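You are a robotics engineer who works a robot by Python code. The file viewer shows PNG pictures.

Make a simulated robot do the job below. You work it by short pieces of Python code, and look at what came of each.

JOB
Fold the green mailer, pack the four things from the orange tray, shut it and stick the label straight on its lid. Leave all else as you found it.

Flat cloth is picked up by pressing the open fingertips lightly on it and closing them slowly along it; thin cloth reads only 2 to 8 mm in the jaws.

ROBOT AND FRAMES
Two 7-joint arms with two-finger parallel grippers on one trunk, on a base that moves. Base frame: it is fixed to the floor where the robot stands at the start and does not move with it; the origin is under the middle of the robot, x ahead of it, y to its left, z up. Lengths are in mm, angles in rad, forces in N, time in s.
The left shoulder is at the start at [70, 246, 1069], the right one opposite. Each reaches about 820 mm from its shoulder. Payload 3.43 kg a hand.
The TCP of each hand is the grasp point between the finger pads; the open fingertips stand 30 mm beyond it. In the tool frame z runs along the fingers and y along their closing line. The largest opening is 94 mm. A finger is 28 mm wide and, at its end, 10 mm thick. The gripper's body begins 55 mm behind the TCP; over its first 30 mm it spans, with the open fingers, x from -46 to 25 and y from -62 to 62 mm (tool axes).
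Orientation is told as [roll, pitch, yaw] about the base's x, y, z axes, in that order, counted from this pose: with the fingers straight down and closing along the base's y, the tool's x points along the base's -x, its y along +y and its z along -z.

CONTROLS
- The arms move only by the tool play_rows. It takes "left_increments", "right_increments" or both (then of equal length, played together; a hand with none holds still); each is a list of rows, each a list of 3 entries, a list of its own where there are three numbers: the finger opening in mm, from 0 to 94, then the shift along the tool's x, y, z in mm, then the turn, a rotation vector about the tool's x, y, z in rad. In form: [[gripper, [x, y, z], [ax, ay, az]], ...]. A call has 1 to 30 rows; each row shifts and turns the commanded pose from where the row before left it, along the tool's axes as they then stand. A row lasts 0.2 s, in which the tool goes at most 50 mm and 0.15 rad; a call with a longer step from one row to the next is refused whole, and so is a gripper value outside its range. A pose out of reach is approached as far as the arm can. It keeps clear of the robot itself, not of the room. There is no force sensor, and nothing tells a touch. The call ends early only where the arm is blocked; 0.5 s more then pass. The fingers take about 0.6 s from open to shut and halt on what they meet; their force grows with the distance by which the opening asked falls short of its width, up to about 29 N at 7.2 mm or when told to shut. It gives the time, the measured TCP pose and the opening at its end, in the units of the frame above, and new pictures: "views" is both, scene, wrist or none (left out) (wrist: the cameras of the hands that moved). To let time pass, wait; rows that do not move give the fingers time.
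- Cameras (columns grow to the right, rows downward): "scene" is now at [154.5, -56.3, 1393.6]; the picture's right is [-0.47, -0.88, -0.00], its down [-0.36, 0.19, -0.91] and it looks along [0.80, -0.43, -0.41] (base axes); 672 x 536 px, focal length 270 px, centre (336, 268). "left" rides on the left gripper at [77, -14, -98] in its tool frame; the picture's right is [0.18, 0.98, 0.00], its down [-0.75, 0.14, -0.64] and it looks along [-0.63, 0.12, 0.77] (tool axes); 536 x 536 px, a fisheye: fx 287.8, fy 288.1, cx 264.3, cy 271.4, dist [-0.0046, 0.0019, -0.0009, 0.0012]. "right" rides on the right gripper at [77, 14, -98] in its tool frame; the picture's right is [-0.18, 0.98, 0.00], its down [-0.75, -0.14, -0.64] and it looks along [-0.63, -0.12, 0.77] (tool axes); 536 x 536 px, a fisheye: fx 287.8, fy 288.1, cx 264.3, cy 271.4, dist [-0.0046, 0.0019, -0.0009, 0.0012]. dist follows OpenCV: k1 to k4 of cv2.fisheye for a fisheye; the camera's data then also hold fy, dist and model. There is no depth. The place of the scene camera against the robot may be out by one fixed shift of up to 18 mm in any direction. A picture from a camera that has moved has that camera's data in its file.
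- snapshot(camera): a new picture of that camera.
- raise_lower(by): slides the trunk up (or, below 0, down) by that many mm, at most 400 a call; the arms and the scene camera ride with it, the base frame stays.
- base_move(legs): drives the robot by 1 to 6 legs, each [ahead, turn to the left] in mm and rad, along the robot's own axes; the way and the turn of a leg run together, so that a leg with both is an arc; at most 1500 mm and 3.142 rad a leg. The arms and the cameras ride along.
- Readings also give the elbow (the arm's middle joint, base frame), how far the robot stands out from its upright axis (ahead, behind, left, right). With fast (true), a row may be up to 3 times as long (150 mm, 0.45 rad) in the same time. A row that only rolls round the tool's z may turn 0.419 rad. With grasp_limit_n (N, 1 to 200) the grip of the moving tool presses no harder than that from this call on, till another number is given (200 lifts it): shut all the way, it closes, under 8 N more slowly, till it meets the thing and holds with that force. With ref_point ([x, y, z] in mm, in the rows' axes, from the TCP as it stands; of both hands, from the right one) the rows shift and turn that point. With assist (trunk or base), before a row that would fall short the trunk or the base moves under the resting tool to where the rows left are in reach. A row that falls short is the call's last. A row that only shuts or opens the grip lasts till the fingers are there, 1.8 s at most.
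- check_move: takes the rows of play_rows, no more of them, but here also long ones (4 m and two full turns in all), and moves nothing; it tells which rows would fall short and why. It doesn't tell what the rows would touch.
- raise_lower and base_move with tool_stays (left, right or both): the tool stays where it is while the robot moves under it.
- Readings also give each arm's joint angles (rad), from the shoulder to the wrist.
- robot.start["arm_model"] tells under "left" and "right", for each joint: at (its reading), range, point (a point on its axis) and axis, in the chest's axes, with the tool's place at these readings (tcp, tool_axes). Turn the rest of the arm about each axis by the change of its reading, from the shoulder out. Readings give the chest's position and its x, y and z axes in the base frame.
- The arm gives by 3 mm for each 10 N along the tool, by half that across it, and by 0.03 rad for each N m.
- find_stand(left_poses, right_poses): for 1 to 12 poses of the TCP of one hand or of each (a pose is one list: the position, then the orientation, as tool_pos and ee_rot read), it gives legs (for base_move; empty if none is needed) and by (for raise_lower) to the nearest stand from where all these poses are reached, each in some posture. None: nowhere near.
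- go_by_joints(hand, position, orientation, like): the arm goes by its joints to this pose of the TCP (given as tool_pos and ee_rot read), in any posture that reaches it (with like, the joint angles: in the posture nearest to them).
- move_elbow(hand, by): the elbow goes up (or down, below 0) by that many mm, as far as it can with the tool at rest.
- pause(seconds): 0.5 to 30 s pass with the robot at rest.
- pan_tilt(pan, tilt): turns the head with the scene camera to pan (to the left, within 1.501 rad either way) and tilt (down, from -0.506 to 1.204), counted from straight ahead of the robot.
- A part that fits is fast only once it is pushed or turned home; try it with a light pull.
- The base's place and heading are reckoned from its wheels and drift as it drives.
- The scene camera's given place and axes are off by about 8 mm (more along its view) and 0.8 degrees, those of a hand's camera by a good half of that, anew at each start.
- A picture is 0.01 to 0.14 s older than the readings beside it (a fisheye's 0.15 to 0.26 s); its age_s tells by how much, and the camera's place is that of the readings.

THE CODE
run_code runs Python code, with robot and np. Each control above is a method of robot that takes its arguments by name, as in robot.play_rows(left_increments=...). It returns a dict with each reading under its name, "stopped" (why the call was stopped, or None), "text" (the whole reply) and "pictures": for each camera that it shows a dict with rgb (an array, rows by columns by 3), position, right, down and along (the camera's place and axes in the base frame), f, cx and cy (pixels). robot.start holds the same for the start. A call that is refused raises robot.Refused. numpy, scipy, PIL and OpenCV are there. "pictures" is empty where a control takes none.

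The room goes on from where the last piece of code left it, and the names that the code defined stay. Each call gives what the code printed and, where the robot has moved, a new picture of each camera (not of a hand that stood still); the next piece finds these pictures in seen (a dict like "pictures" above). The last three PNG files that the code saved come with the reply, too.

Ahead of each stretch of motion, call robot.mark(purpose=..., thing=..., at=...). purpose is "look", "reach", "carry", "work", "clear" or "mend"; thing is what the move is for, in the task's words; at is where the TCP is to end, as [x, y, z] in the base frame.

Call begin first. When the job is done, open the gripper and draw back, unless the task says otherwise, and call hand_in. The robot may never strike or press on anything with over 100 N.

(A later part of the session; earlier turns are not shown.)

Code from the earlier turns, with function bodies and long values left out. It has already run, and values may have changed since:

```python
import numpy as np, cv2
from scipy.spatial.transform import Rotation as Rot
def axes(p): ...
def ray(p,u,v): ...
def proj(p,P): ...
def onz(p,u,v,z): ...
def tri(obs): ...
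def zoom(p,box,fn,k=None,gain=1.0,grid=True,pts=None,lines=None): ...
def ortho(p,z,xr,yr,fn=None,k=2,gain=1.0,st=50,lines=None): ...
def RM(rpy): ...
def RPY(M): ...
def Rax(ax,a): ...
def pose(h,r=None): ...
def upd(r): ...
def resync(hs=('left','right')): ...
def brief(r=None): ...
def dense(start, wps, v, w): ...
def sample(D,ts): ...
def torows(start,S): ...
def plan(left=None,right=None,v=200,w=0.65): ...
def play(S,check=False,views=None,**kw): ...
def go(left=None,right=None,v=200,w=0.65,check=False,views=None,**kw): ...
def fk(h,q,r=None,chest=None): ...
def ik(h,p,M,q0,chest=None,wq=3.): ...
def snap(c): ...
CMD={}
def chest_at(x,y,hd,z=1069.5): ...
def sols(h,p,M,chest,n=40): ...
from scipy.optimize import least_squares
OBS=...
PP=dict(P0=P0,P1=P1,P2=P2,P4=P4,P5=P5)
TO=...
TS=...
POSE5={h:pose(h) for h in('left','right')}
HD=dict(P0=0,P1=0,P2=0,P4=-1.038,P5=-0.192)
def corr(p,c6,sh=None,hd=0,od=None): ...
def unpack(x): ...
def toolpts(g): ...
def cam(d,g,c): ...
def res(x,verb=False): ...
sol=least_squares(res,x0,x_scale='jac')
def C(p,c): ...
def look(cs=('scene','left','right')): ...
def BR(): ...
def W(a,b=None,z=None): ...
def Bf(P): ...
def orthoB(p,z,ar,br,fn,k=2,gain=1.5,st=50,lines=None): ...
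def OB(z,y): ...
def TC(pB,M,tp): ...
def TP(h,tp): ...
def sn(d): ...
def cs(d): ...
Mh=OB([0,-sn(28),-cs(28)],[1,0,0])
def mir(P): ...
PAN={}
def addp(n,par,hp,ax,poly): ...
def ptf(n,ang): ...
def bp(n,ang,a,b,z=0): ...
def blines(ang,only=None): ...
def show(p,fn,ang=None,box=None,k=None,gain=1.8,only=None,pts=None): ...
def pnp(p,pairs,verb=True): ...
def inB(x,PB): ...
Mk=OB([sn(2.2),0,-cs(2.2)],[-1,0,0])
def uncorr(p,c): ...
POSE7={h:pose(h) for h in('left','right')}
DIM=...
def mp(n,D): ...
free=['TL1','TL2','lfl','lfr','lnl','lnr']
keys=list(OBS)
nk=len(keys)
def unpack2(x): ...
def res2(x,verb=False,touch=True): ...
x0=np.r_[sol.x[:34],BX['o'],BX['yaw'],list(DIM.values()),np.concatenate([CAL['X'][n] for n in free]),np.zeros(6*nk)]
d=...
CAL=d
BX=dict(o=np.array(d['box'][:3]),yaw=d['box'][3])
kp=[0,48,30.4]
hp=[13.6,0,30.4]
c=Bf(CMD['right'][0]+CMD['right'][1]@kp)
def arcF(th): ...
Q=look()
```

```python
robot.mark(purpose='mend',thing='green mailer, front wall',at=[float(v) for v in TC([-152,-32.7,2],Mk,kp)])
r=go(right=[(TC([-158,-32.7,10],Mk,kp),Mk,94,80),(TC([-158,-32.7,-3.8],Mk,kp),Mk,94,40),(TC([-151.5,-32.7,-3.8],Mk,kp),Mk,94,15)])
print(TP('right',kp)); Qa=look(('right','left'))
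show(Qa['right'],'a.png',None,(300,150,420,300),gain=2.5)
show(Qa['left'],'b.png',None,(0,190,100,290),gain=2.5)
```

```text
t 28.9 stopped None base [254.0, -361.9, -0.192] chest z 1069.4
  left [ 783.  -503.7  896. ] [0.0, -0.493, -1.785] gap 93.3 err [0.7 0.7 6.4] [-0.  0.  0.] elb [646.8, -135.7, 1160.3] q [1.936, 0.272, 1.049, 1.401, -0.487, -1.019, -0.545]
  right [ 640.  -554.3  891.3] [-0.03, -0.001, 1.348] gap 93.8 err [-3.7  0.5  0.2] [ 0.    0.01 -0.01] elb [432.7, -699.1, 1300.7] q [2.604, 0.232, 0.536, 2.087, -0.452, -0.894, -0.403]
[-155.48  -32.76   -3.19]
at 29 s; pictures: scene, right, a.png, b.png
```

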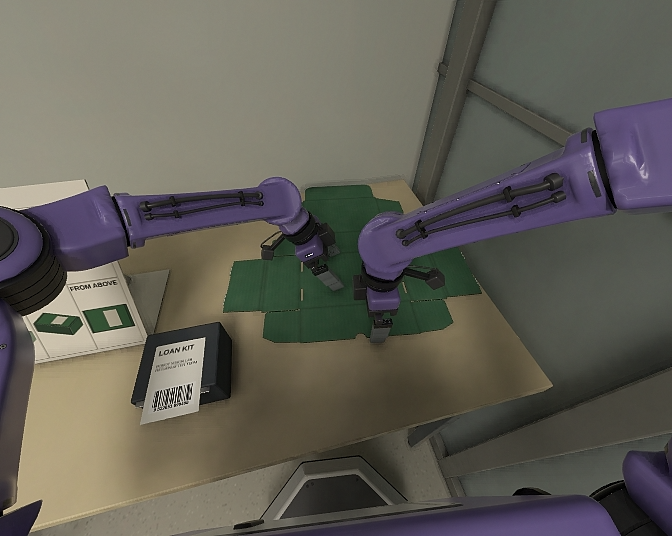

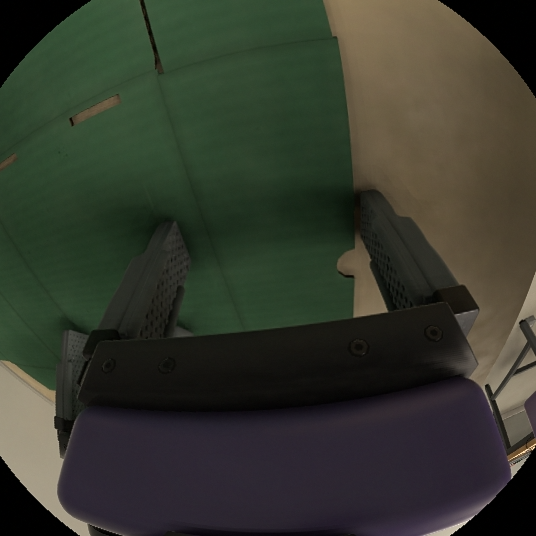

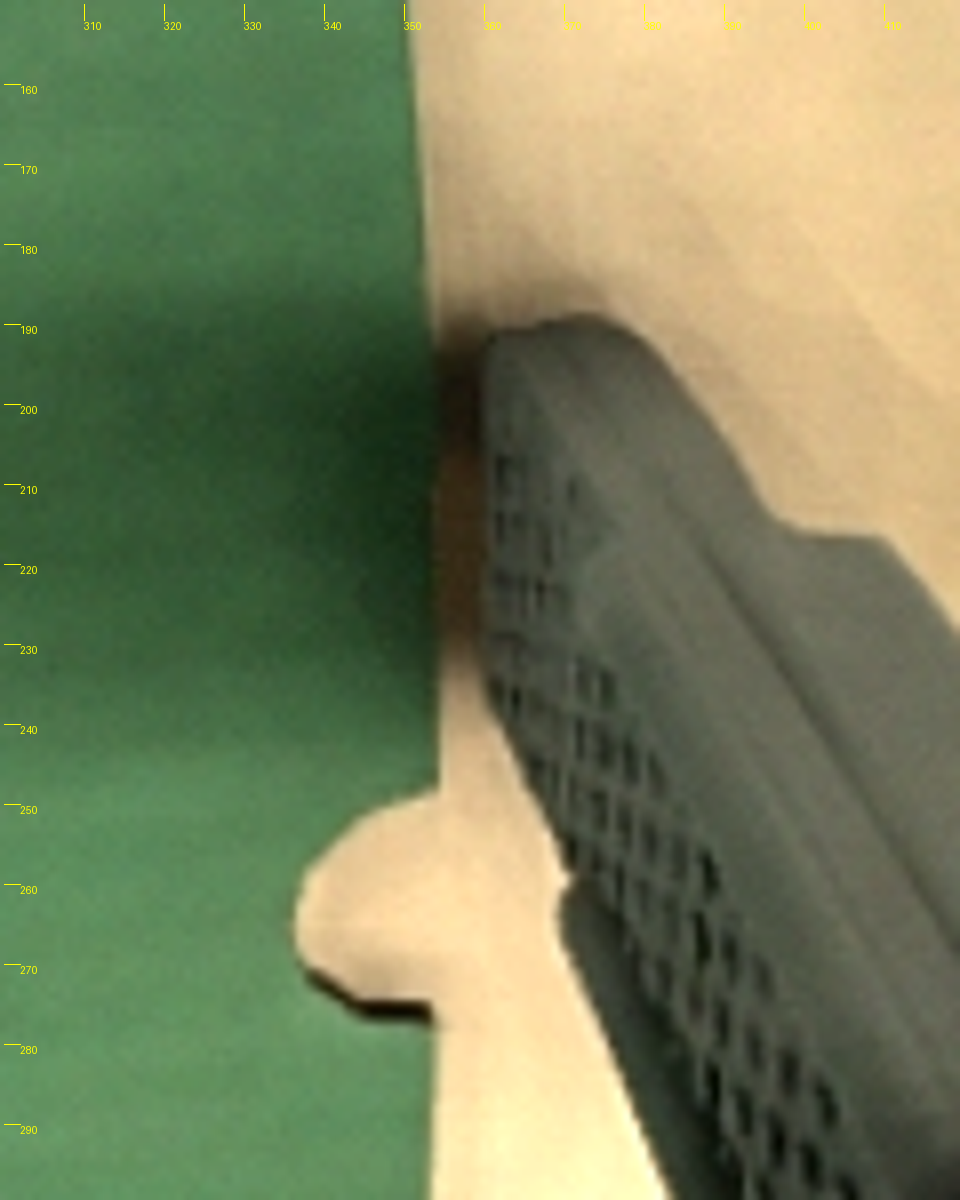

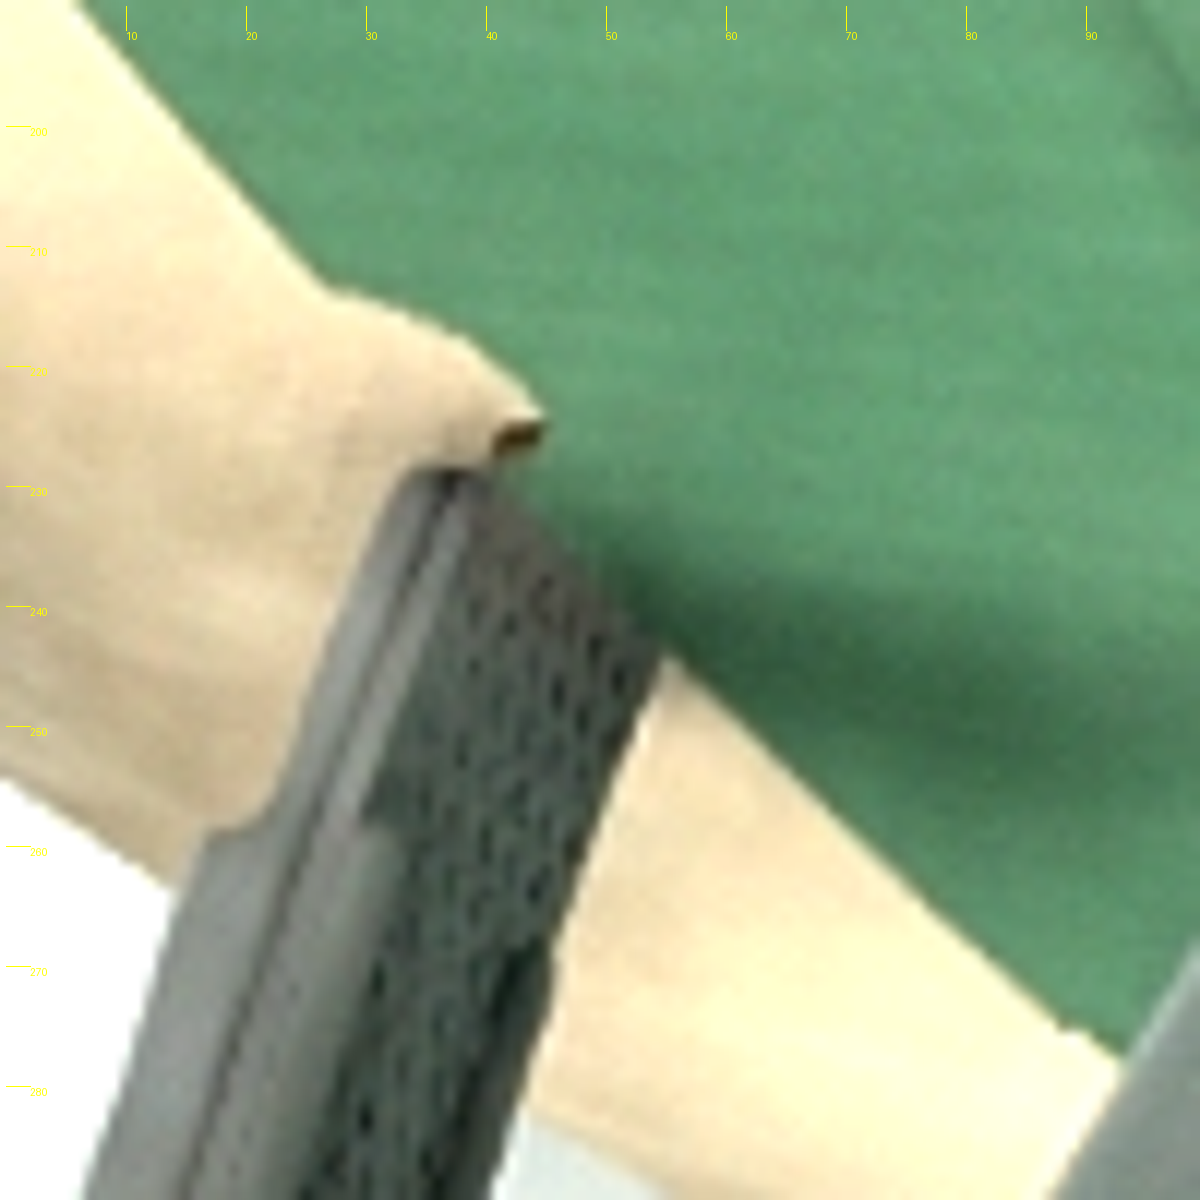

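```python
Mk=OB([sn(3.6),0,-cs(3.6)],[-1,0,0])
r=go(right=[(TC([-147.5,-32.7,-3.5],Mk,kp),Mk,94,12)])
print(TP('right',kp),TP('right',[0,-48,30.4])); Qa=look(('right','left'))
show(Qa['right'],'a.png',None,(300,150,420,300),gain=2.5)
show(Qa['left'],'b.png',None,(0,190,100,290),gain=2.5)
```

```text
t 29.7 stopped None base [254.0, -361.9, -0.192] chest z 1068.5
  left [ 783.  -503.7  896.1] [0.002, -0.493, -1.785] gap 93.3 err [0.7 0.7 6.5] [-0.01 -0.    0.  ] elb [646.8, -135.7, 1160.3] q [1.934, 0.272, 1.049, 1.4, -0.487, -1.019, -0.546]
  right [ 643.4 -553.6  891.7] [-0.052, 0.002, 1.351] gap 93.8 err [-3.4  1.8 -0.8] [ 0.    0.01 -0.  ] elb [426.5, -696.8, 1303.6] q [2.618, 0.223, 0.532, 2.098, -0.471, -0.871, -0.396]
[-151.6   -31.59   -3.82] [-55.73 -31.97   1.17]
at 30 s; pictures: scene, a.png, b.png
```

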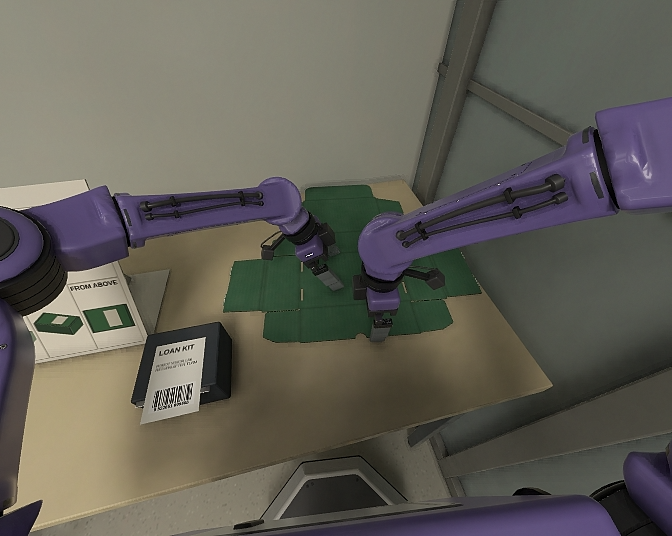

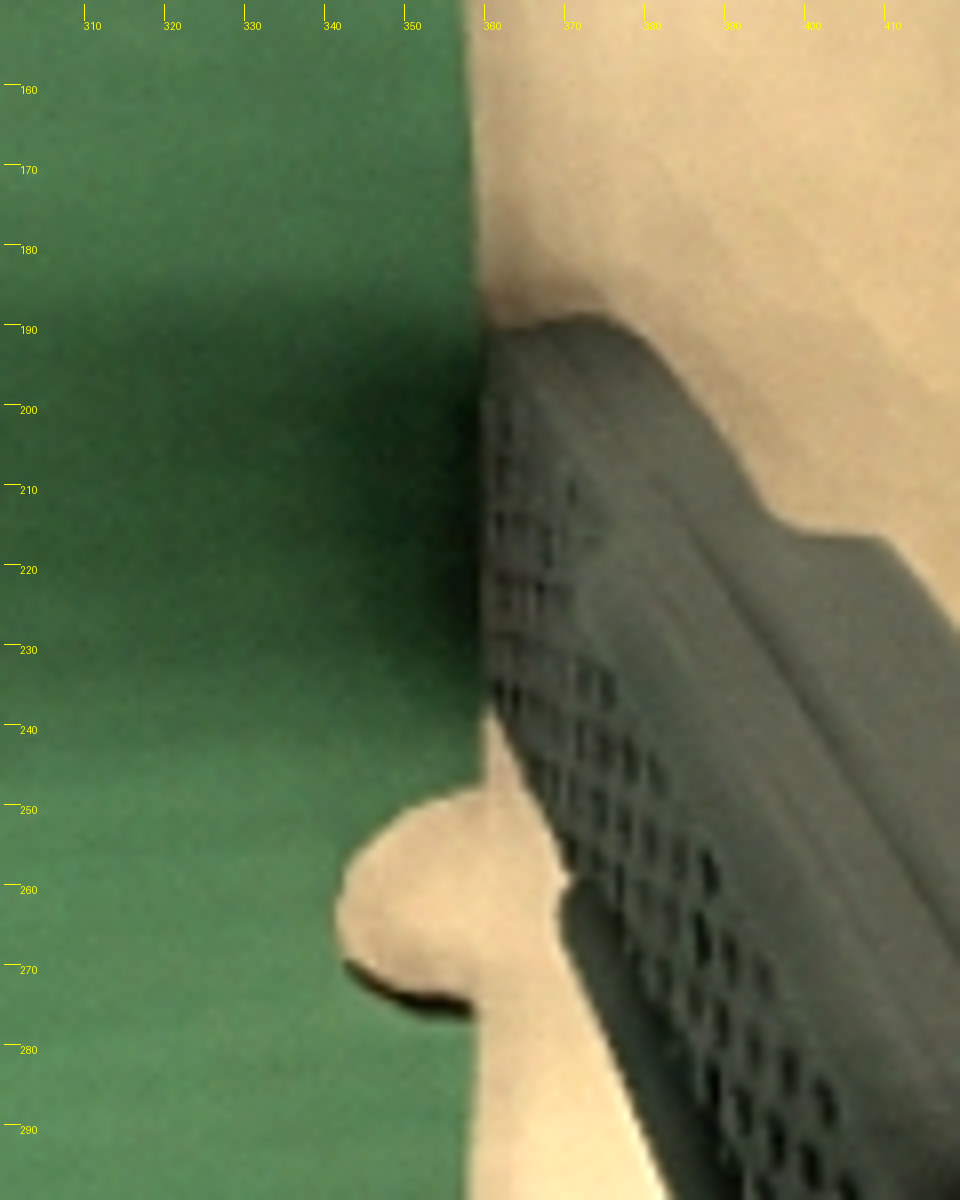

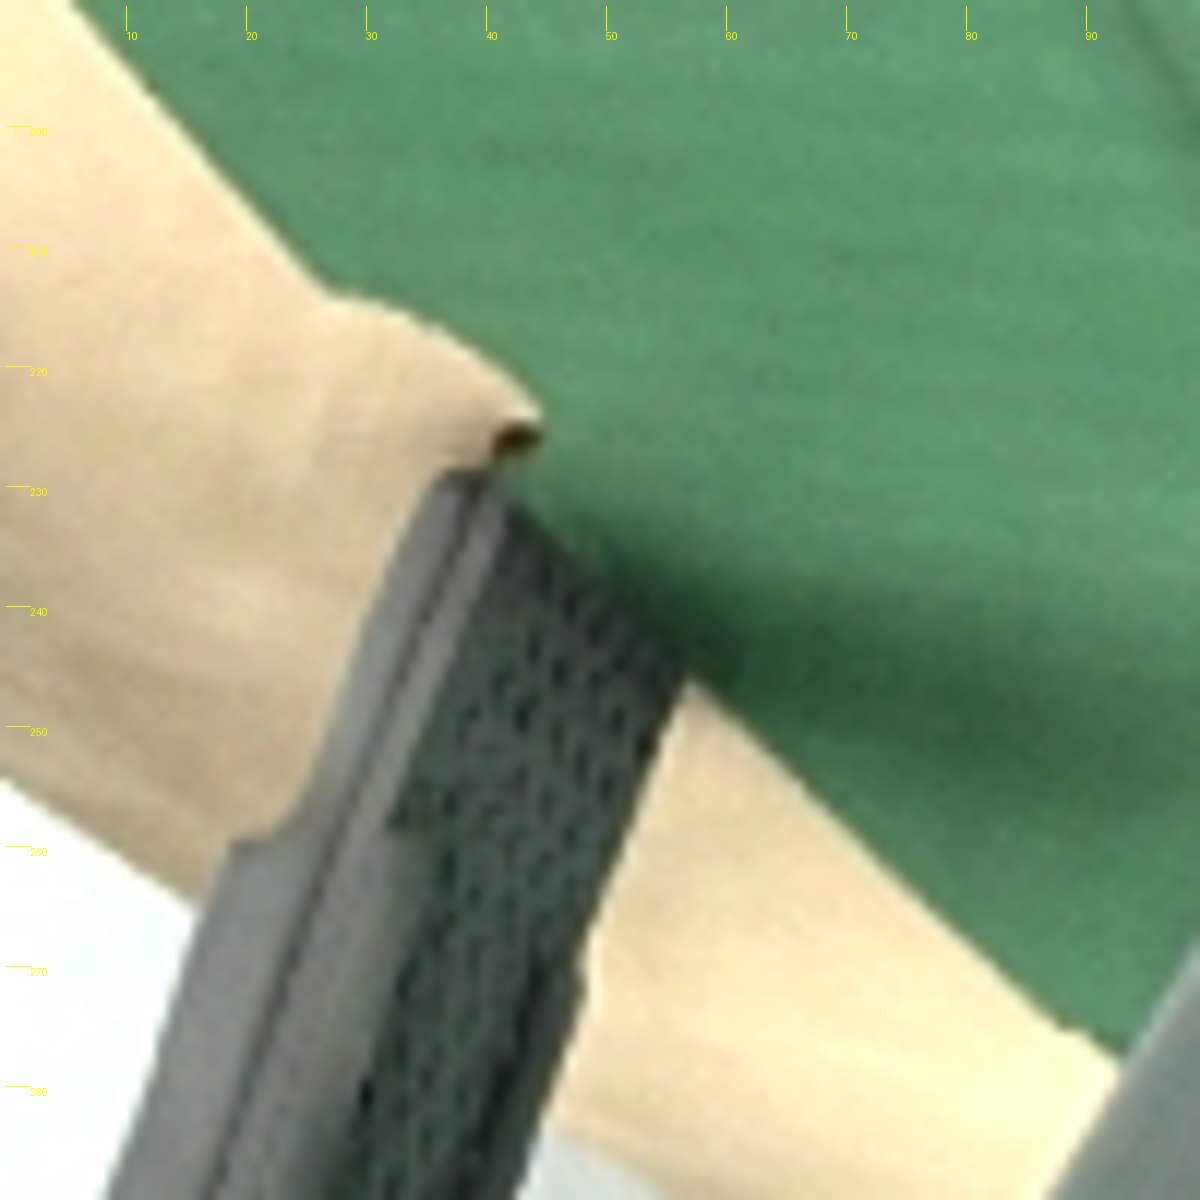

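```python
r=go(right=[(TC([-144.5,-32.7,-3.5],Mk,kp),Mk,94,12),(TC([-143.8,-32.7,4],Mk,kp),Mk,94,20)])
print(TP('right',kp),TP('right',[0,-48,30.4])); Qa=look(('right','left'))
show(Qa['right'],'a.png',None,(300,150,420,300),gain=2.5)
show(Qa['left'],'b.png',None,(0,190,100,290),gain=2.5)
```

```text
t 31.2 stopped None base [254.0, -361.9, -0.192] chest z 1068.5
  left [ 783.  -503.6  896.1] [0.002, -0.491, -1.785] gap 93.4 err [0.7 0.8 6.5] [-0. -0.  0.] elb [646.8, -135.7, 1160.3] q [1.936, 0.272, 1.049, 1.4, -0.487, -1.021, -0.545]
  right [ 645.3 -554.9  899.9] [-0.052, 0.006, 1.358] gap 93.8 err [-5.2  1.3 -0.1] [-0.    0.01  0.  ] elb [427.1, -696.7, 1302.0] q [2.625, 0.227, 0.536, 2.087, -0.457, -0.895, -0.403]
[-149.47  -32.91    4.38] [-53.6  -32.59   9.37]
at 31 s; pictures: scene, right, a.png, b.png
```

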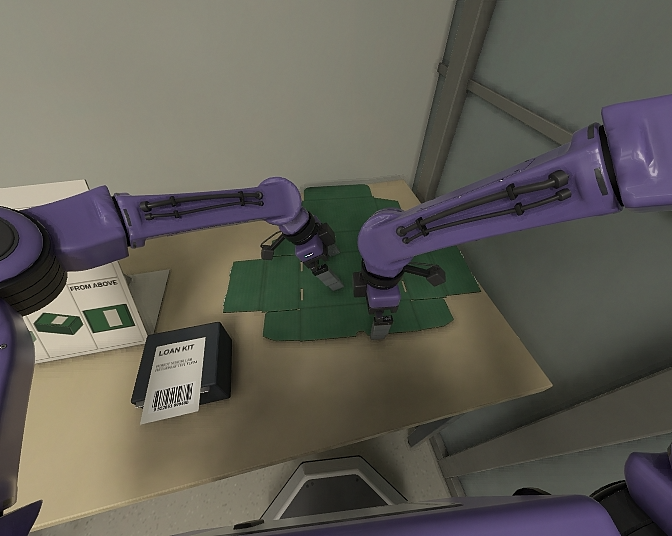

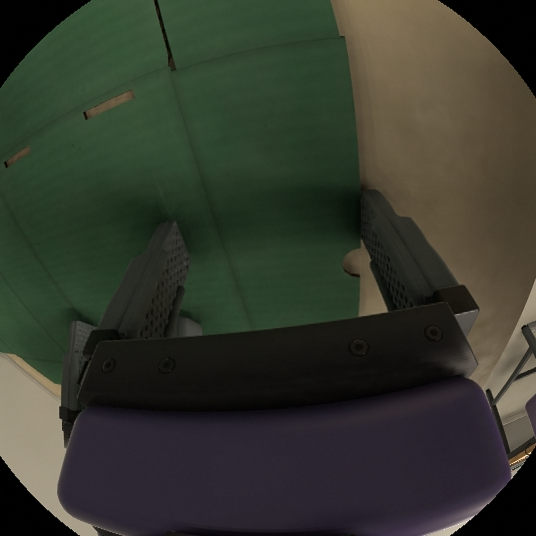

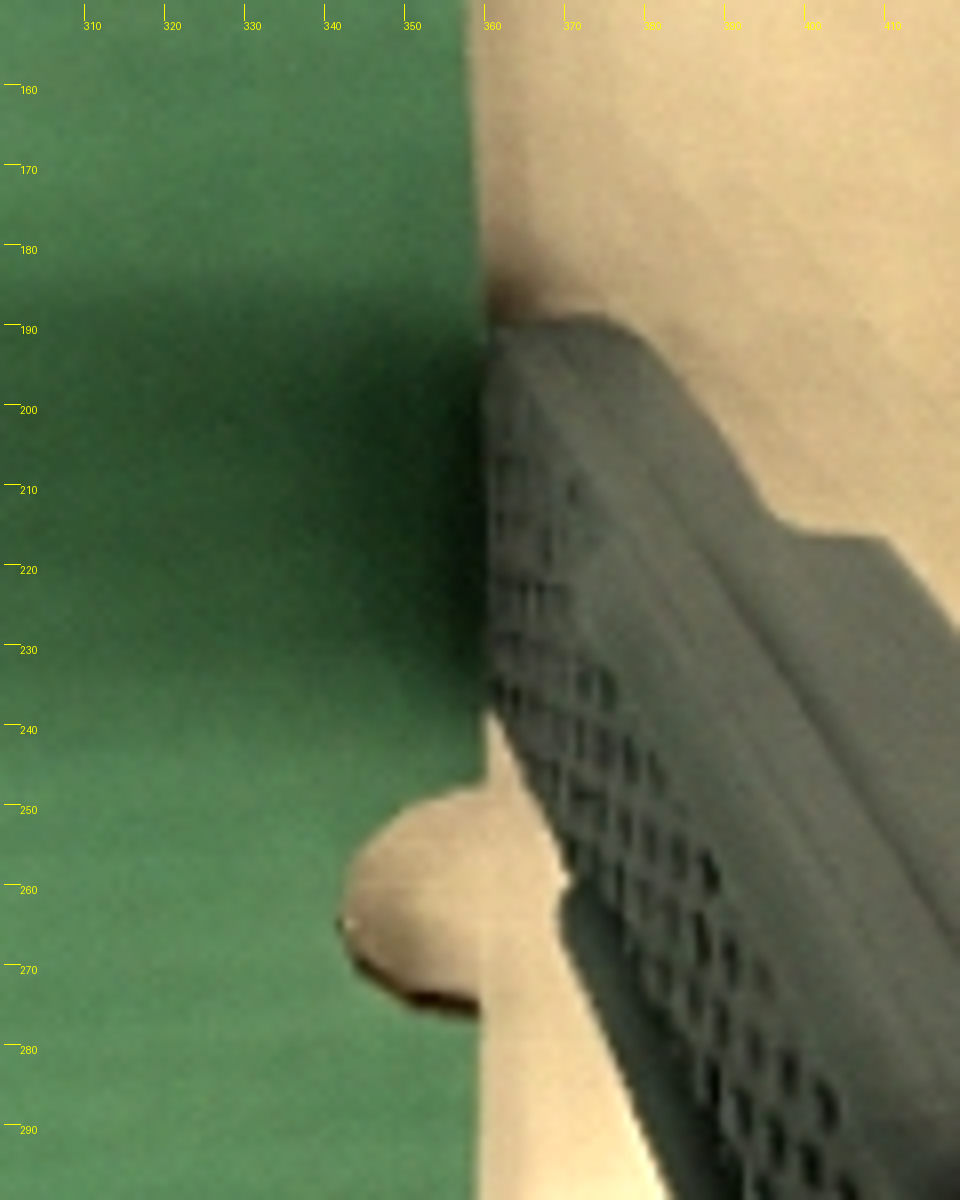

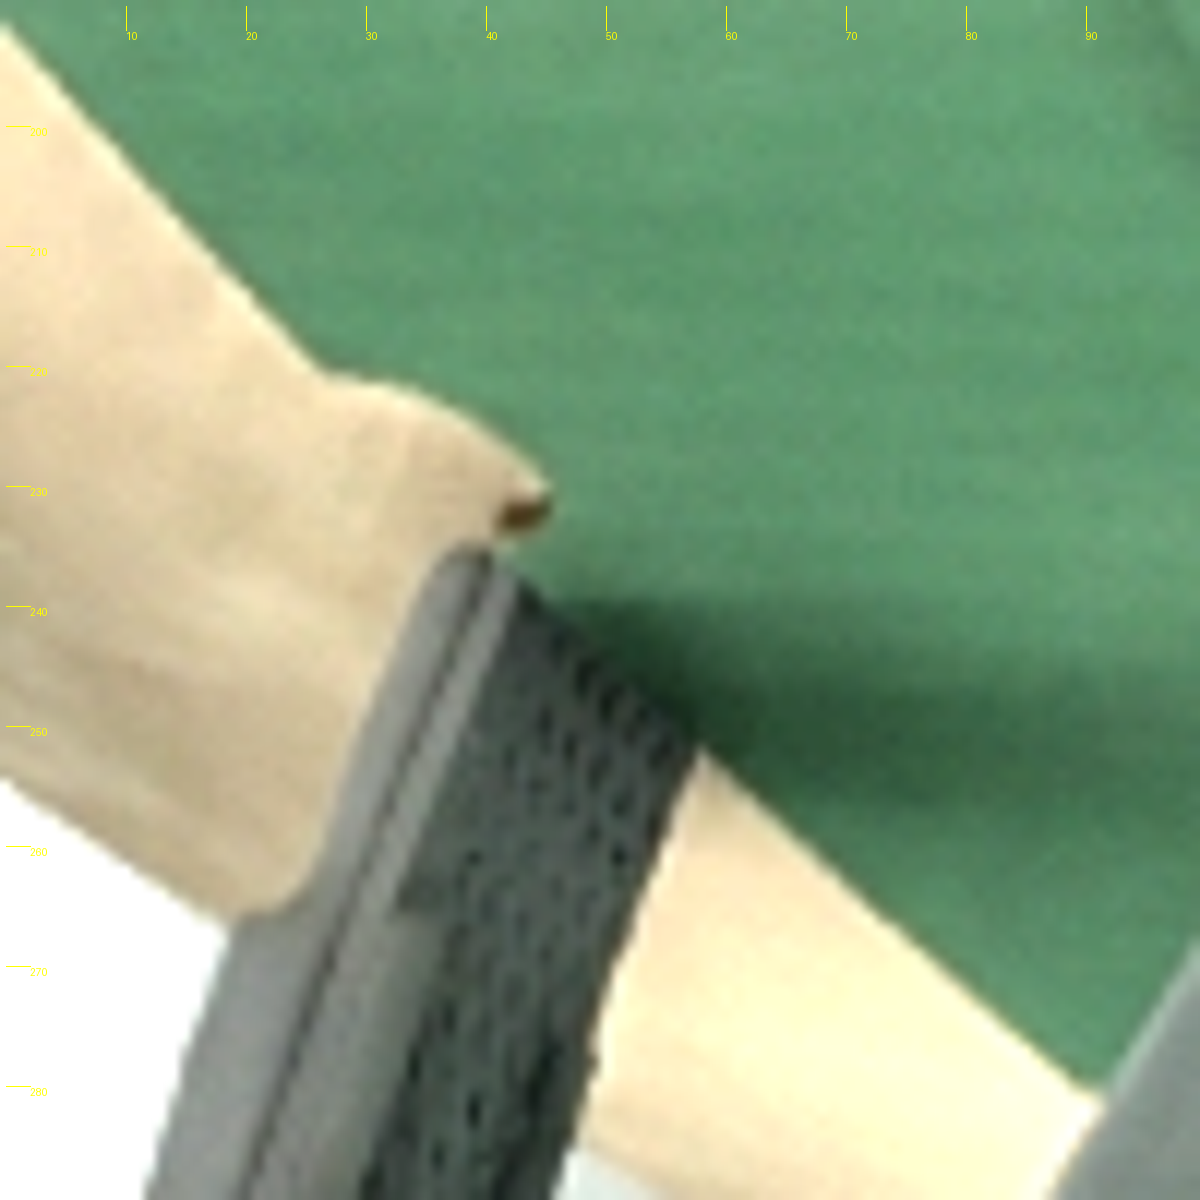

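```python
def arcF(th): 
    Rr=69.5-th*0.08; return [-74.5-Rr*cs(th),-32.7,-3.5+Rr*sn(th)]
robot.mark(purpose='work',thing='green mailer, front wall',at=[float(v) for v in TC([-59,-32.7,45],Mk,kp)])
r=go(right=[(TC(arcF(t),Mk,kp),Mk,94,45) for t in range(10,46,5)]+[(TC([-108,-32.7,46],Mk,kp),Mk,94,60),(TC([-59,-32.7,45],Mk,kp),Mk,94,70)])
print(TP('right',kp)); Q=look()
show(Q['right'],'a.png',{'F':110},(0,0,536,400),k=2,gain=2.2,only=['B','F','FR','FL'])
show(Q['left'],'b.png',{'F':110},(0,20,536,400),k=2,gain=2.2,only=['B','F','FR','FL'])
```

```text
STOPPED stopped in row 10 (right hand): the arm was blocked; the commanded pose is now the measured one
t 33.5 stopped stopped in row 10 (right hand): the arm was blocked; the commanded pose is now the measured one base [254.3, -361.9, -0.192] chest z 1068.0
  left [ 779.4 -503.   896. ] [0.003, -0.492, -1.789] gap 94.1 err [-2.9  1.4  6.4] [-0. -0.  0.] elb [648.6, -134.2, 1158.8] q [1.939, 0.276, 1.049, 1.408, -0.487, -1.019, -0.545]
  right [ 692.2 -565.2  958.2] [0.056, -0.003, 1.374] gap 93.8 err [0. 0. 0.] [0. 0. 0.] elb [442.0, -711.5, 1294.6] q [2.555, 0.279, 0.604, 1.789, -0.209, -1.293, -0.48]
[-104.71  -33.45   67.87]
at 34 s; pictures: scene, right, a.png, b.png
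```

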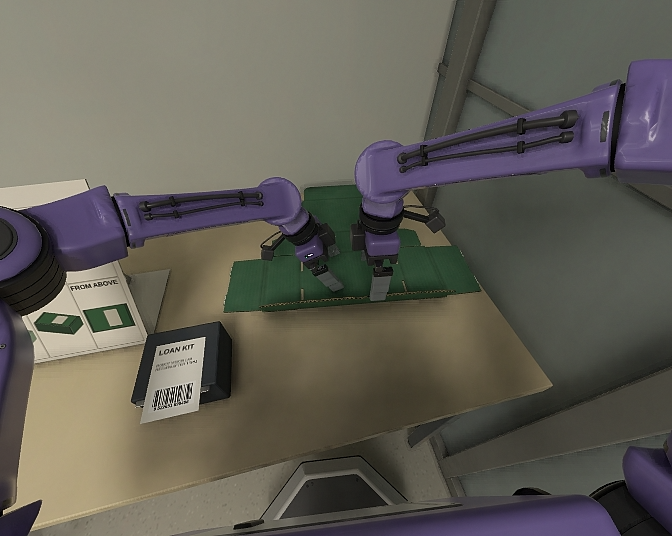

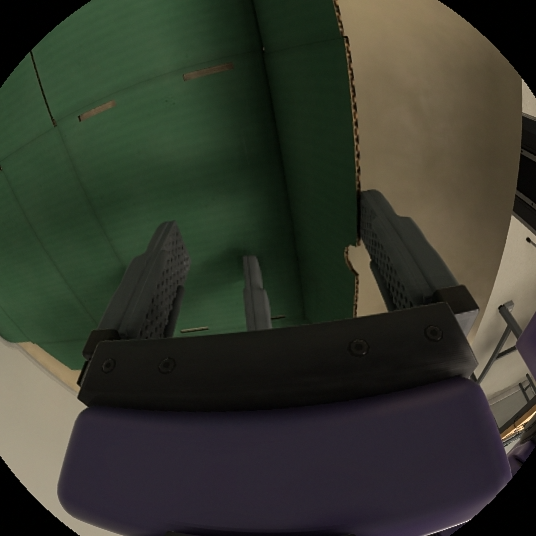

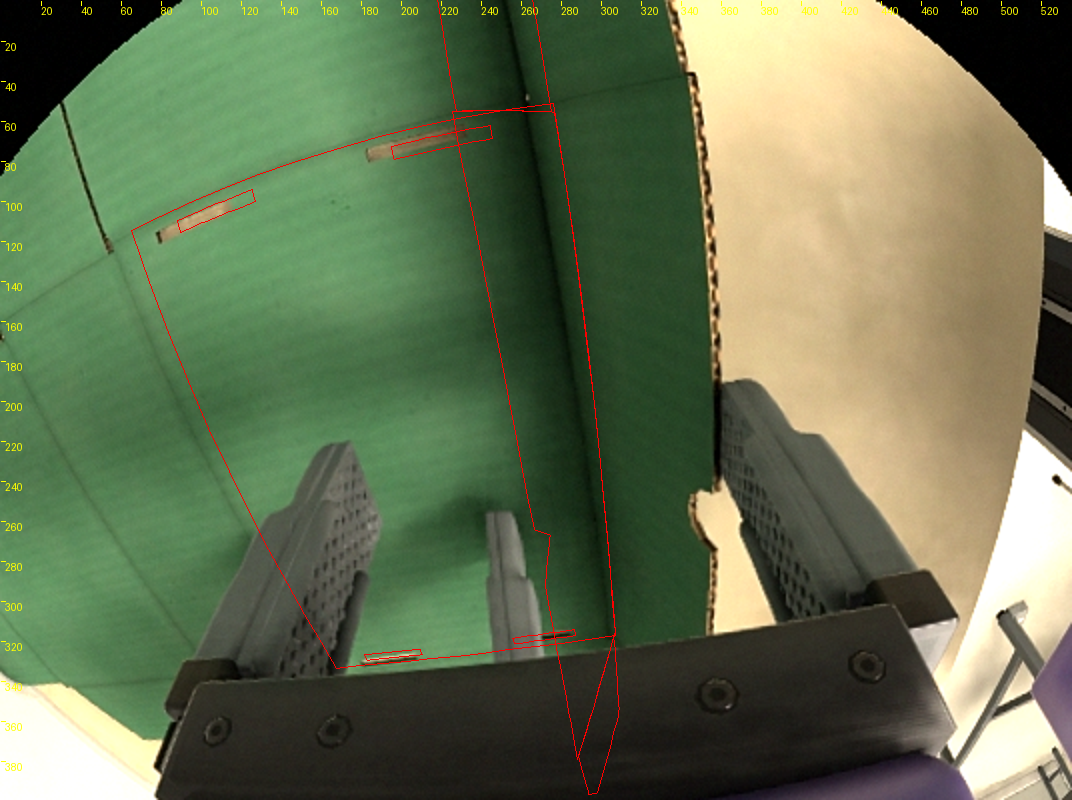

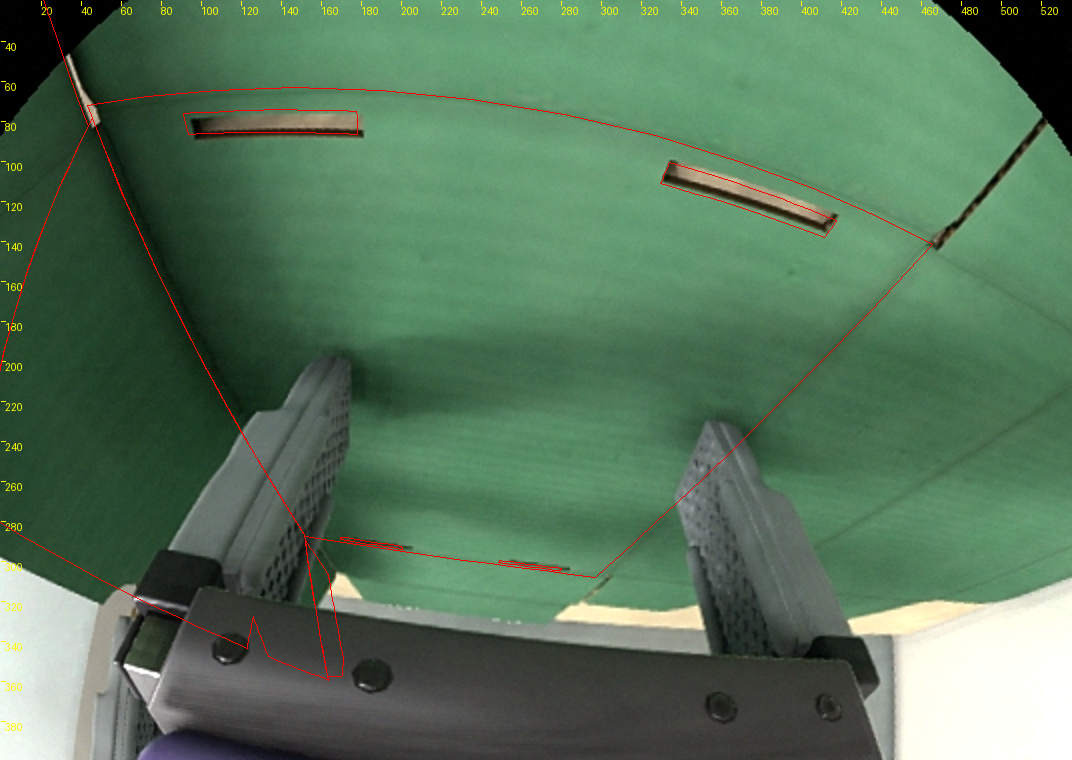

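```python
robot.mark(purpose='mend',thing='green mailer, front wall',at=[float(v) for v in TC([-152,-33,52],Mk,kp)])
Mk0=OB([0,0,-1],[-1,0,0])
r=go(right=[(TC([-115,-33,69],Mk0,kp),Mk0,94,50),(TC([-152,-33,55],Mk,kp),Mk,94,80)])
print(TP('right',kp),TP('left',hp)); Q=look()
show(Q['right'],'a.png',{'F':45},(0,0,536,400),k=2,gain=2.2,only=['B','F','FR','FL'])
show(Q['left'],'b.png',{'F':45},(0,20,536,400),k=2,gain=2.2,only=['B','F','FR','FL'])
show(Q['scene'],'c.png',{'F':45},(210,170,500,370),gain=1.6)
```

```text
t 35.2 stopped None base [254.0, -361.9, -0.192] chest z 1069.4
  left [ 779.4 -503.   895.8] [0.001, -0.49, -1.788] gap 94.1 err [-2.9  1.4  6.2] [-0. -0.  0.] elb [648.6, -134.2, 1158.8] q [1.939, 0.274, 1.047, 1.408, -0.487, -1.019, -0.543]
  right [ 645.9 -554.9  947.8] [-0.106, 0.003, 1.351] gap 93.8 err [ 3.5 -0.2 -3.2] [-0.01 -0.04 -0.  ] elb [396.3, -707.5, 1318.7] q [2.747, 0.276, 0.569, 2.103, -0.403, -0.99, -0.375]
[-147.04  -32.37   49.83] [16.79 44.52 -0.09]
at 35 s; pictures: scene, right, a.png, b.png, c.png
```

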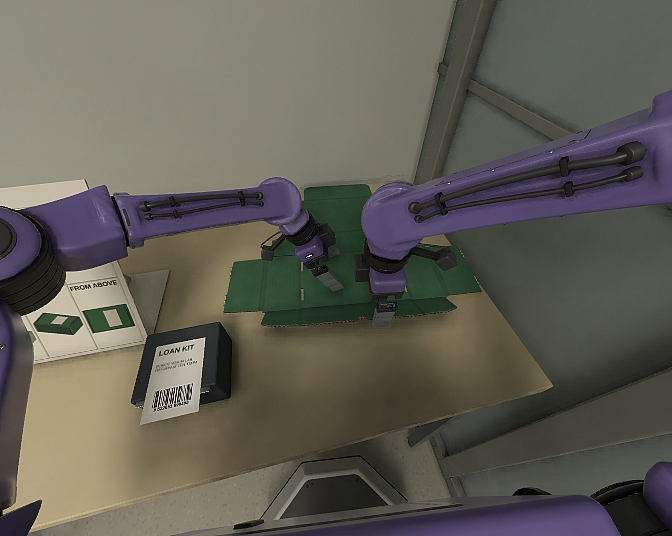

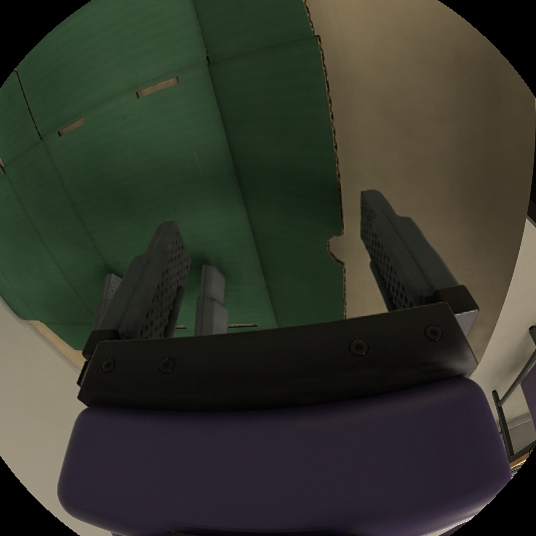

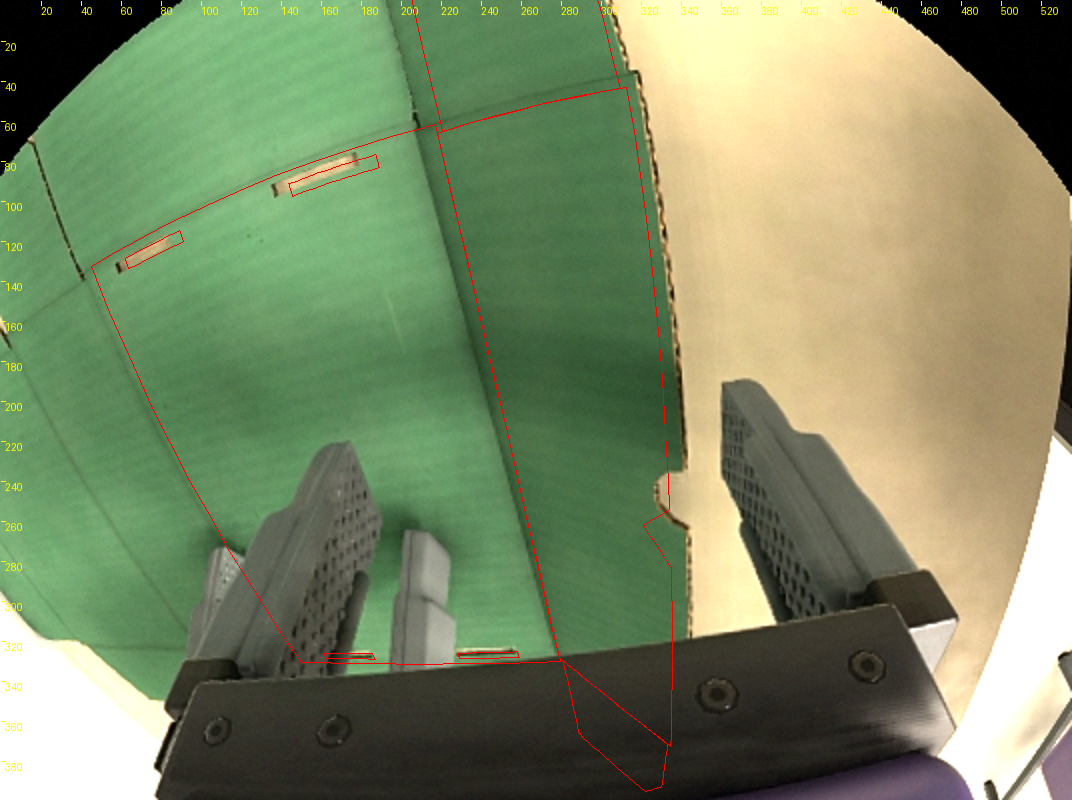

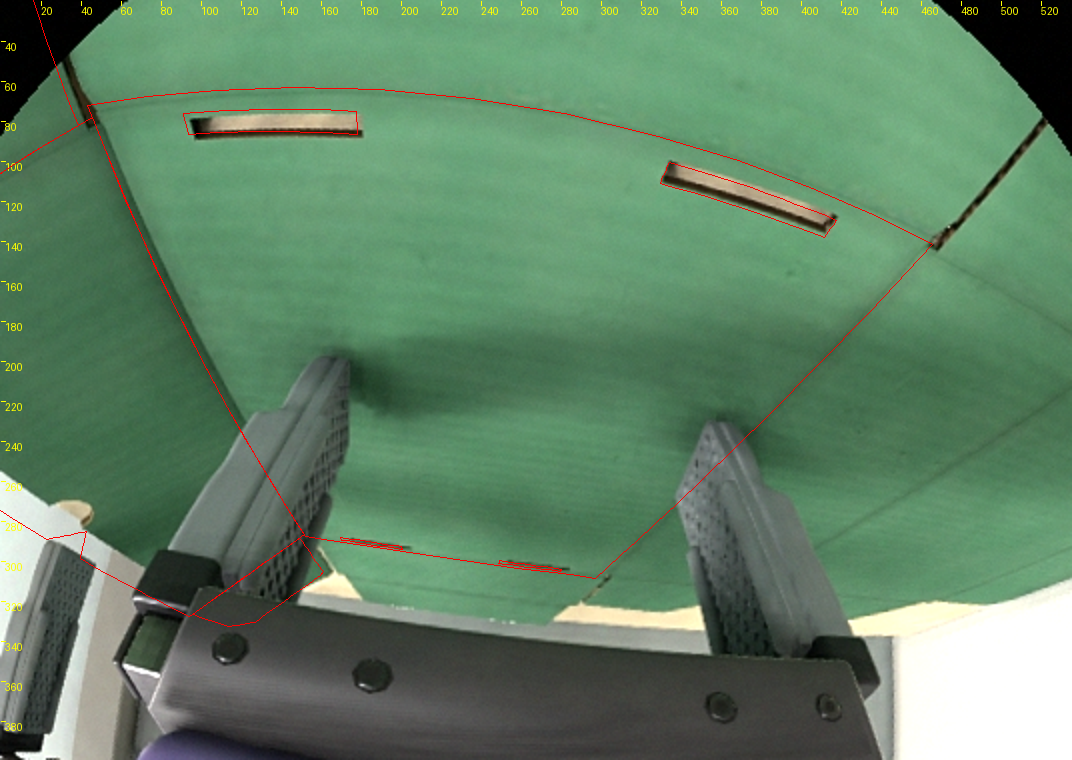

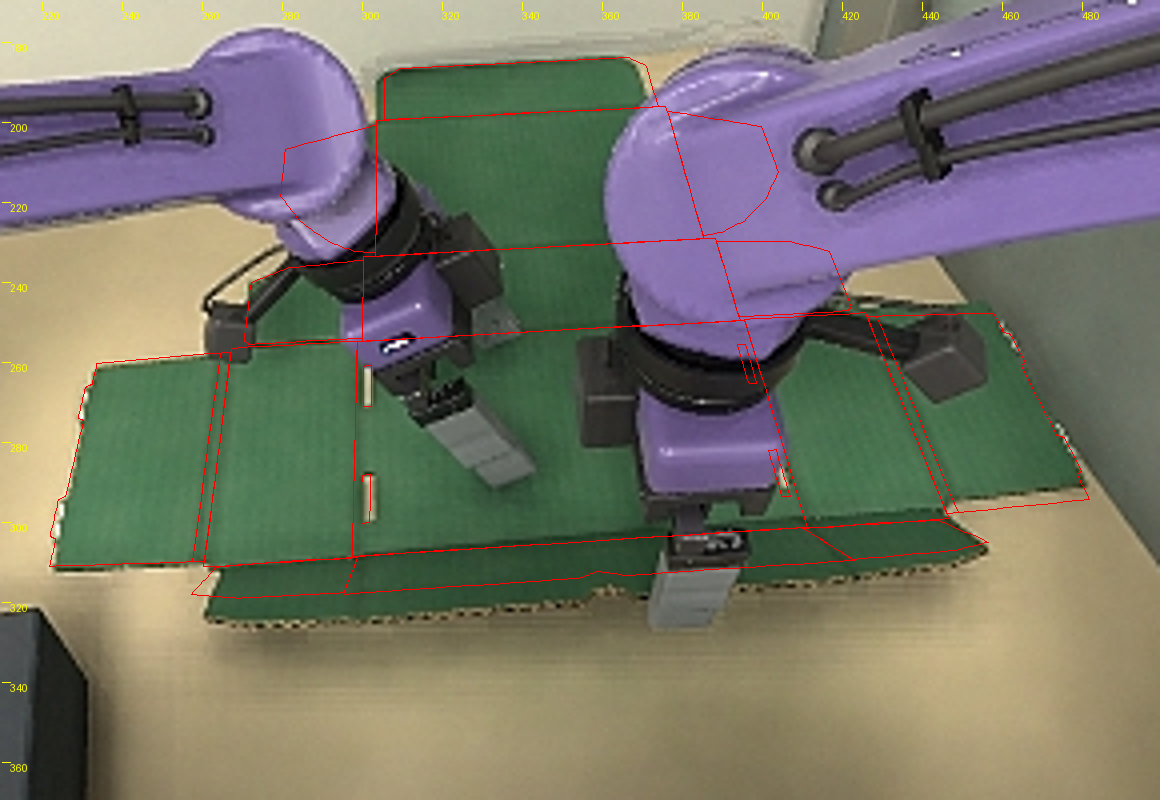

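```python
ANG={}
def fit(obs,free=(),ang=None,posefree=True,apply=True,noise=True):
    # obs: list of (picture, [(panel,a,b,u,v[,z]),...]); a,b in the unscaled flat model
    ang=dict(ANG if ang is None else ang); o0=BX['o'].copy(); y0=BX['yaw']; nf=len(free)
    def f(x):
        A=dict(ang); A.update(dict(zip(free,x[3:3+nf]))); Z=Rax([0,0,1],y0+x[2]); out=[x[:3]/([30,30,.2] if posefree else [.01,.01,1e-4])]
        for i,(p,L) in enumerate(obs):
            nz=x[3+nf+3*i:6+nf+3*i]
            P=np.array([bp(l[0],A,l[1]*.9945,l[2]*.9945,l[5] if len(l)>5 else 0) for l in L])@Z.T+o0+[x[0],x[1],0]+nz
            out+=[(proj(p,P)-np.array([l[3:5] for l in L])).ravel()/0.7,nz/(1.0 if noise else .01)]
        out.append((x[3:3+nf]-np.array([ang.get(n,0) for n in free]))/200)
        return np.concatenate(out)
    s=least_squares(f,np.r_[0,0,0,[ang.get(n,0) for n in free],np.zeros(3*len(obs))],x_scale='jac'); x=s.x
    print('rms',round(float(np.sqrt((s.fun**2).mean())*.7),2),'shift B',np.r_[x[:2],0]@BR(),'yaw deg',round(np.degrees(x[2]),2),{n:round(float(v),1) for n,v in zip(free,x[3:])},'cam',x[3+nf:])
    if apply: BX['o']=o0+[x[0],x[1],0]; BX['yaw']=y0+x[2]; ANG.update(dict(zip(free,[float(v) for v in x[3:3+nf]])))
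ANG['F']=35
fit([(Q['right'],[('B',-41,-114.7,157.5,85.5),('B',41,-114.7,71,125.5),('B',78,-120,40.5,138.5),('F',-154.4,-119,317,35.5),('F',-154.4,-11,340.5,234.5),('F',-154.4,11,343,262)]),
(Q['left'],[('B',-41,114.7,136.5,81.5),('B',41,114.7,375.5,116),('B',78,120,467,141)]),
(Q['scene'],[('IL',-72,280.8,222.6,311.6),('IL',72,280.8,233.6,260),('IR',-72,-280.8,481,291.8),('IR',72,-280.8,457.3,244.8),('B',-41,114.7,301.4,294.3)])],free=['F'])
resync(['right'])
Mv=OB([0,0,-1],[0,1,0]); cp=[0,0,30.4]
CMD['left'][0]=pose('left')[0]-[0,0,3]
Mk=OB([0,0,-1],[-1,0,0])
Lw=[(CMD['left'][0]+[0,0,22],Mh,94),(TC([5,80,18],Mv,cp),Mv,56)]
Rw=[(TC([-152,-50,22],Mk,kp),Mk)]
go(left=Lw,right=Rw,check=True)
```

```text
rms 0.8 shift B [ 3.38 -0.84  0.  ] yaw deg 1.13 {'F': 33.3} cam [ 0.52 -1.46 -0.58 -0.38  1.37 -0.85 -0.13  0.09  0.26]
check 15 rows: every row is in reach
at 35 s; pictures: scene
```

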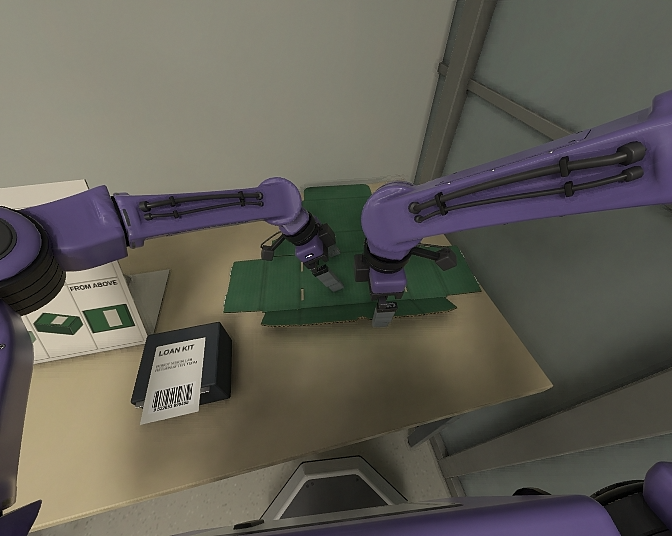

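```python
robot.mark(purpose='reach',thing='green mailer, floor and front wall',at=[float(v) for v in Rw[-1][0]])
r=go(left=Lw,right=Rw)
print(TP('left',cp),TP('right',kp))
Q=look()
show(Q['left'],'a.png',ANG,(0,0,536,400),k=2,gain=2.2,only=['B','F','FR','FL','K','OL'])
```

```text
t 39.6 stopped None base [254.0, -361.9, -0.192] chest z 1069.6
  left [ 780.  -469.6  910.8] [-0.003, 0.001, -0.195] gap 56.1 err [ 3.4 -0.4 -0.3] [-0.  0.  0.] elb [580.8, -241.4, 1242.0] q [2.318, -0.171, 0.562, 1.323, -0.002, -1.23, 1.023]
  right [ 642.4 -576.1  913.7] [-0.003, -0.005, 1.373] gap 93.8 err [-2.  -0.6 -1.4] [ 0. -0. -0.] elb [416.3, -726.3, 1302.5] q [2.644, 0.323, 0.518, 2.079, -0.408, -1.005, -0.464]
[ 8.37 80.18 17.73] [-153.72  -50.76   20.49]
at 40 s; pictures: scene, right, left, a.png
```

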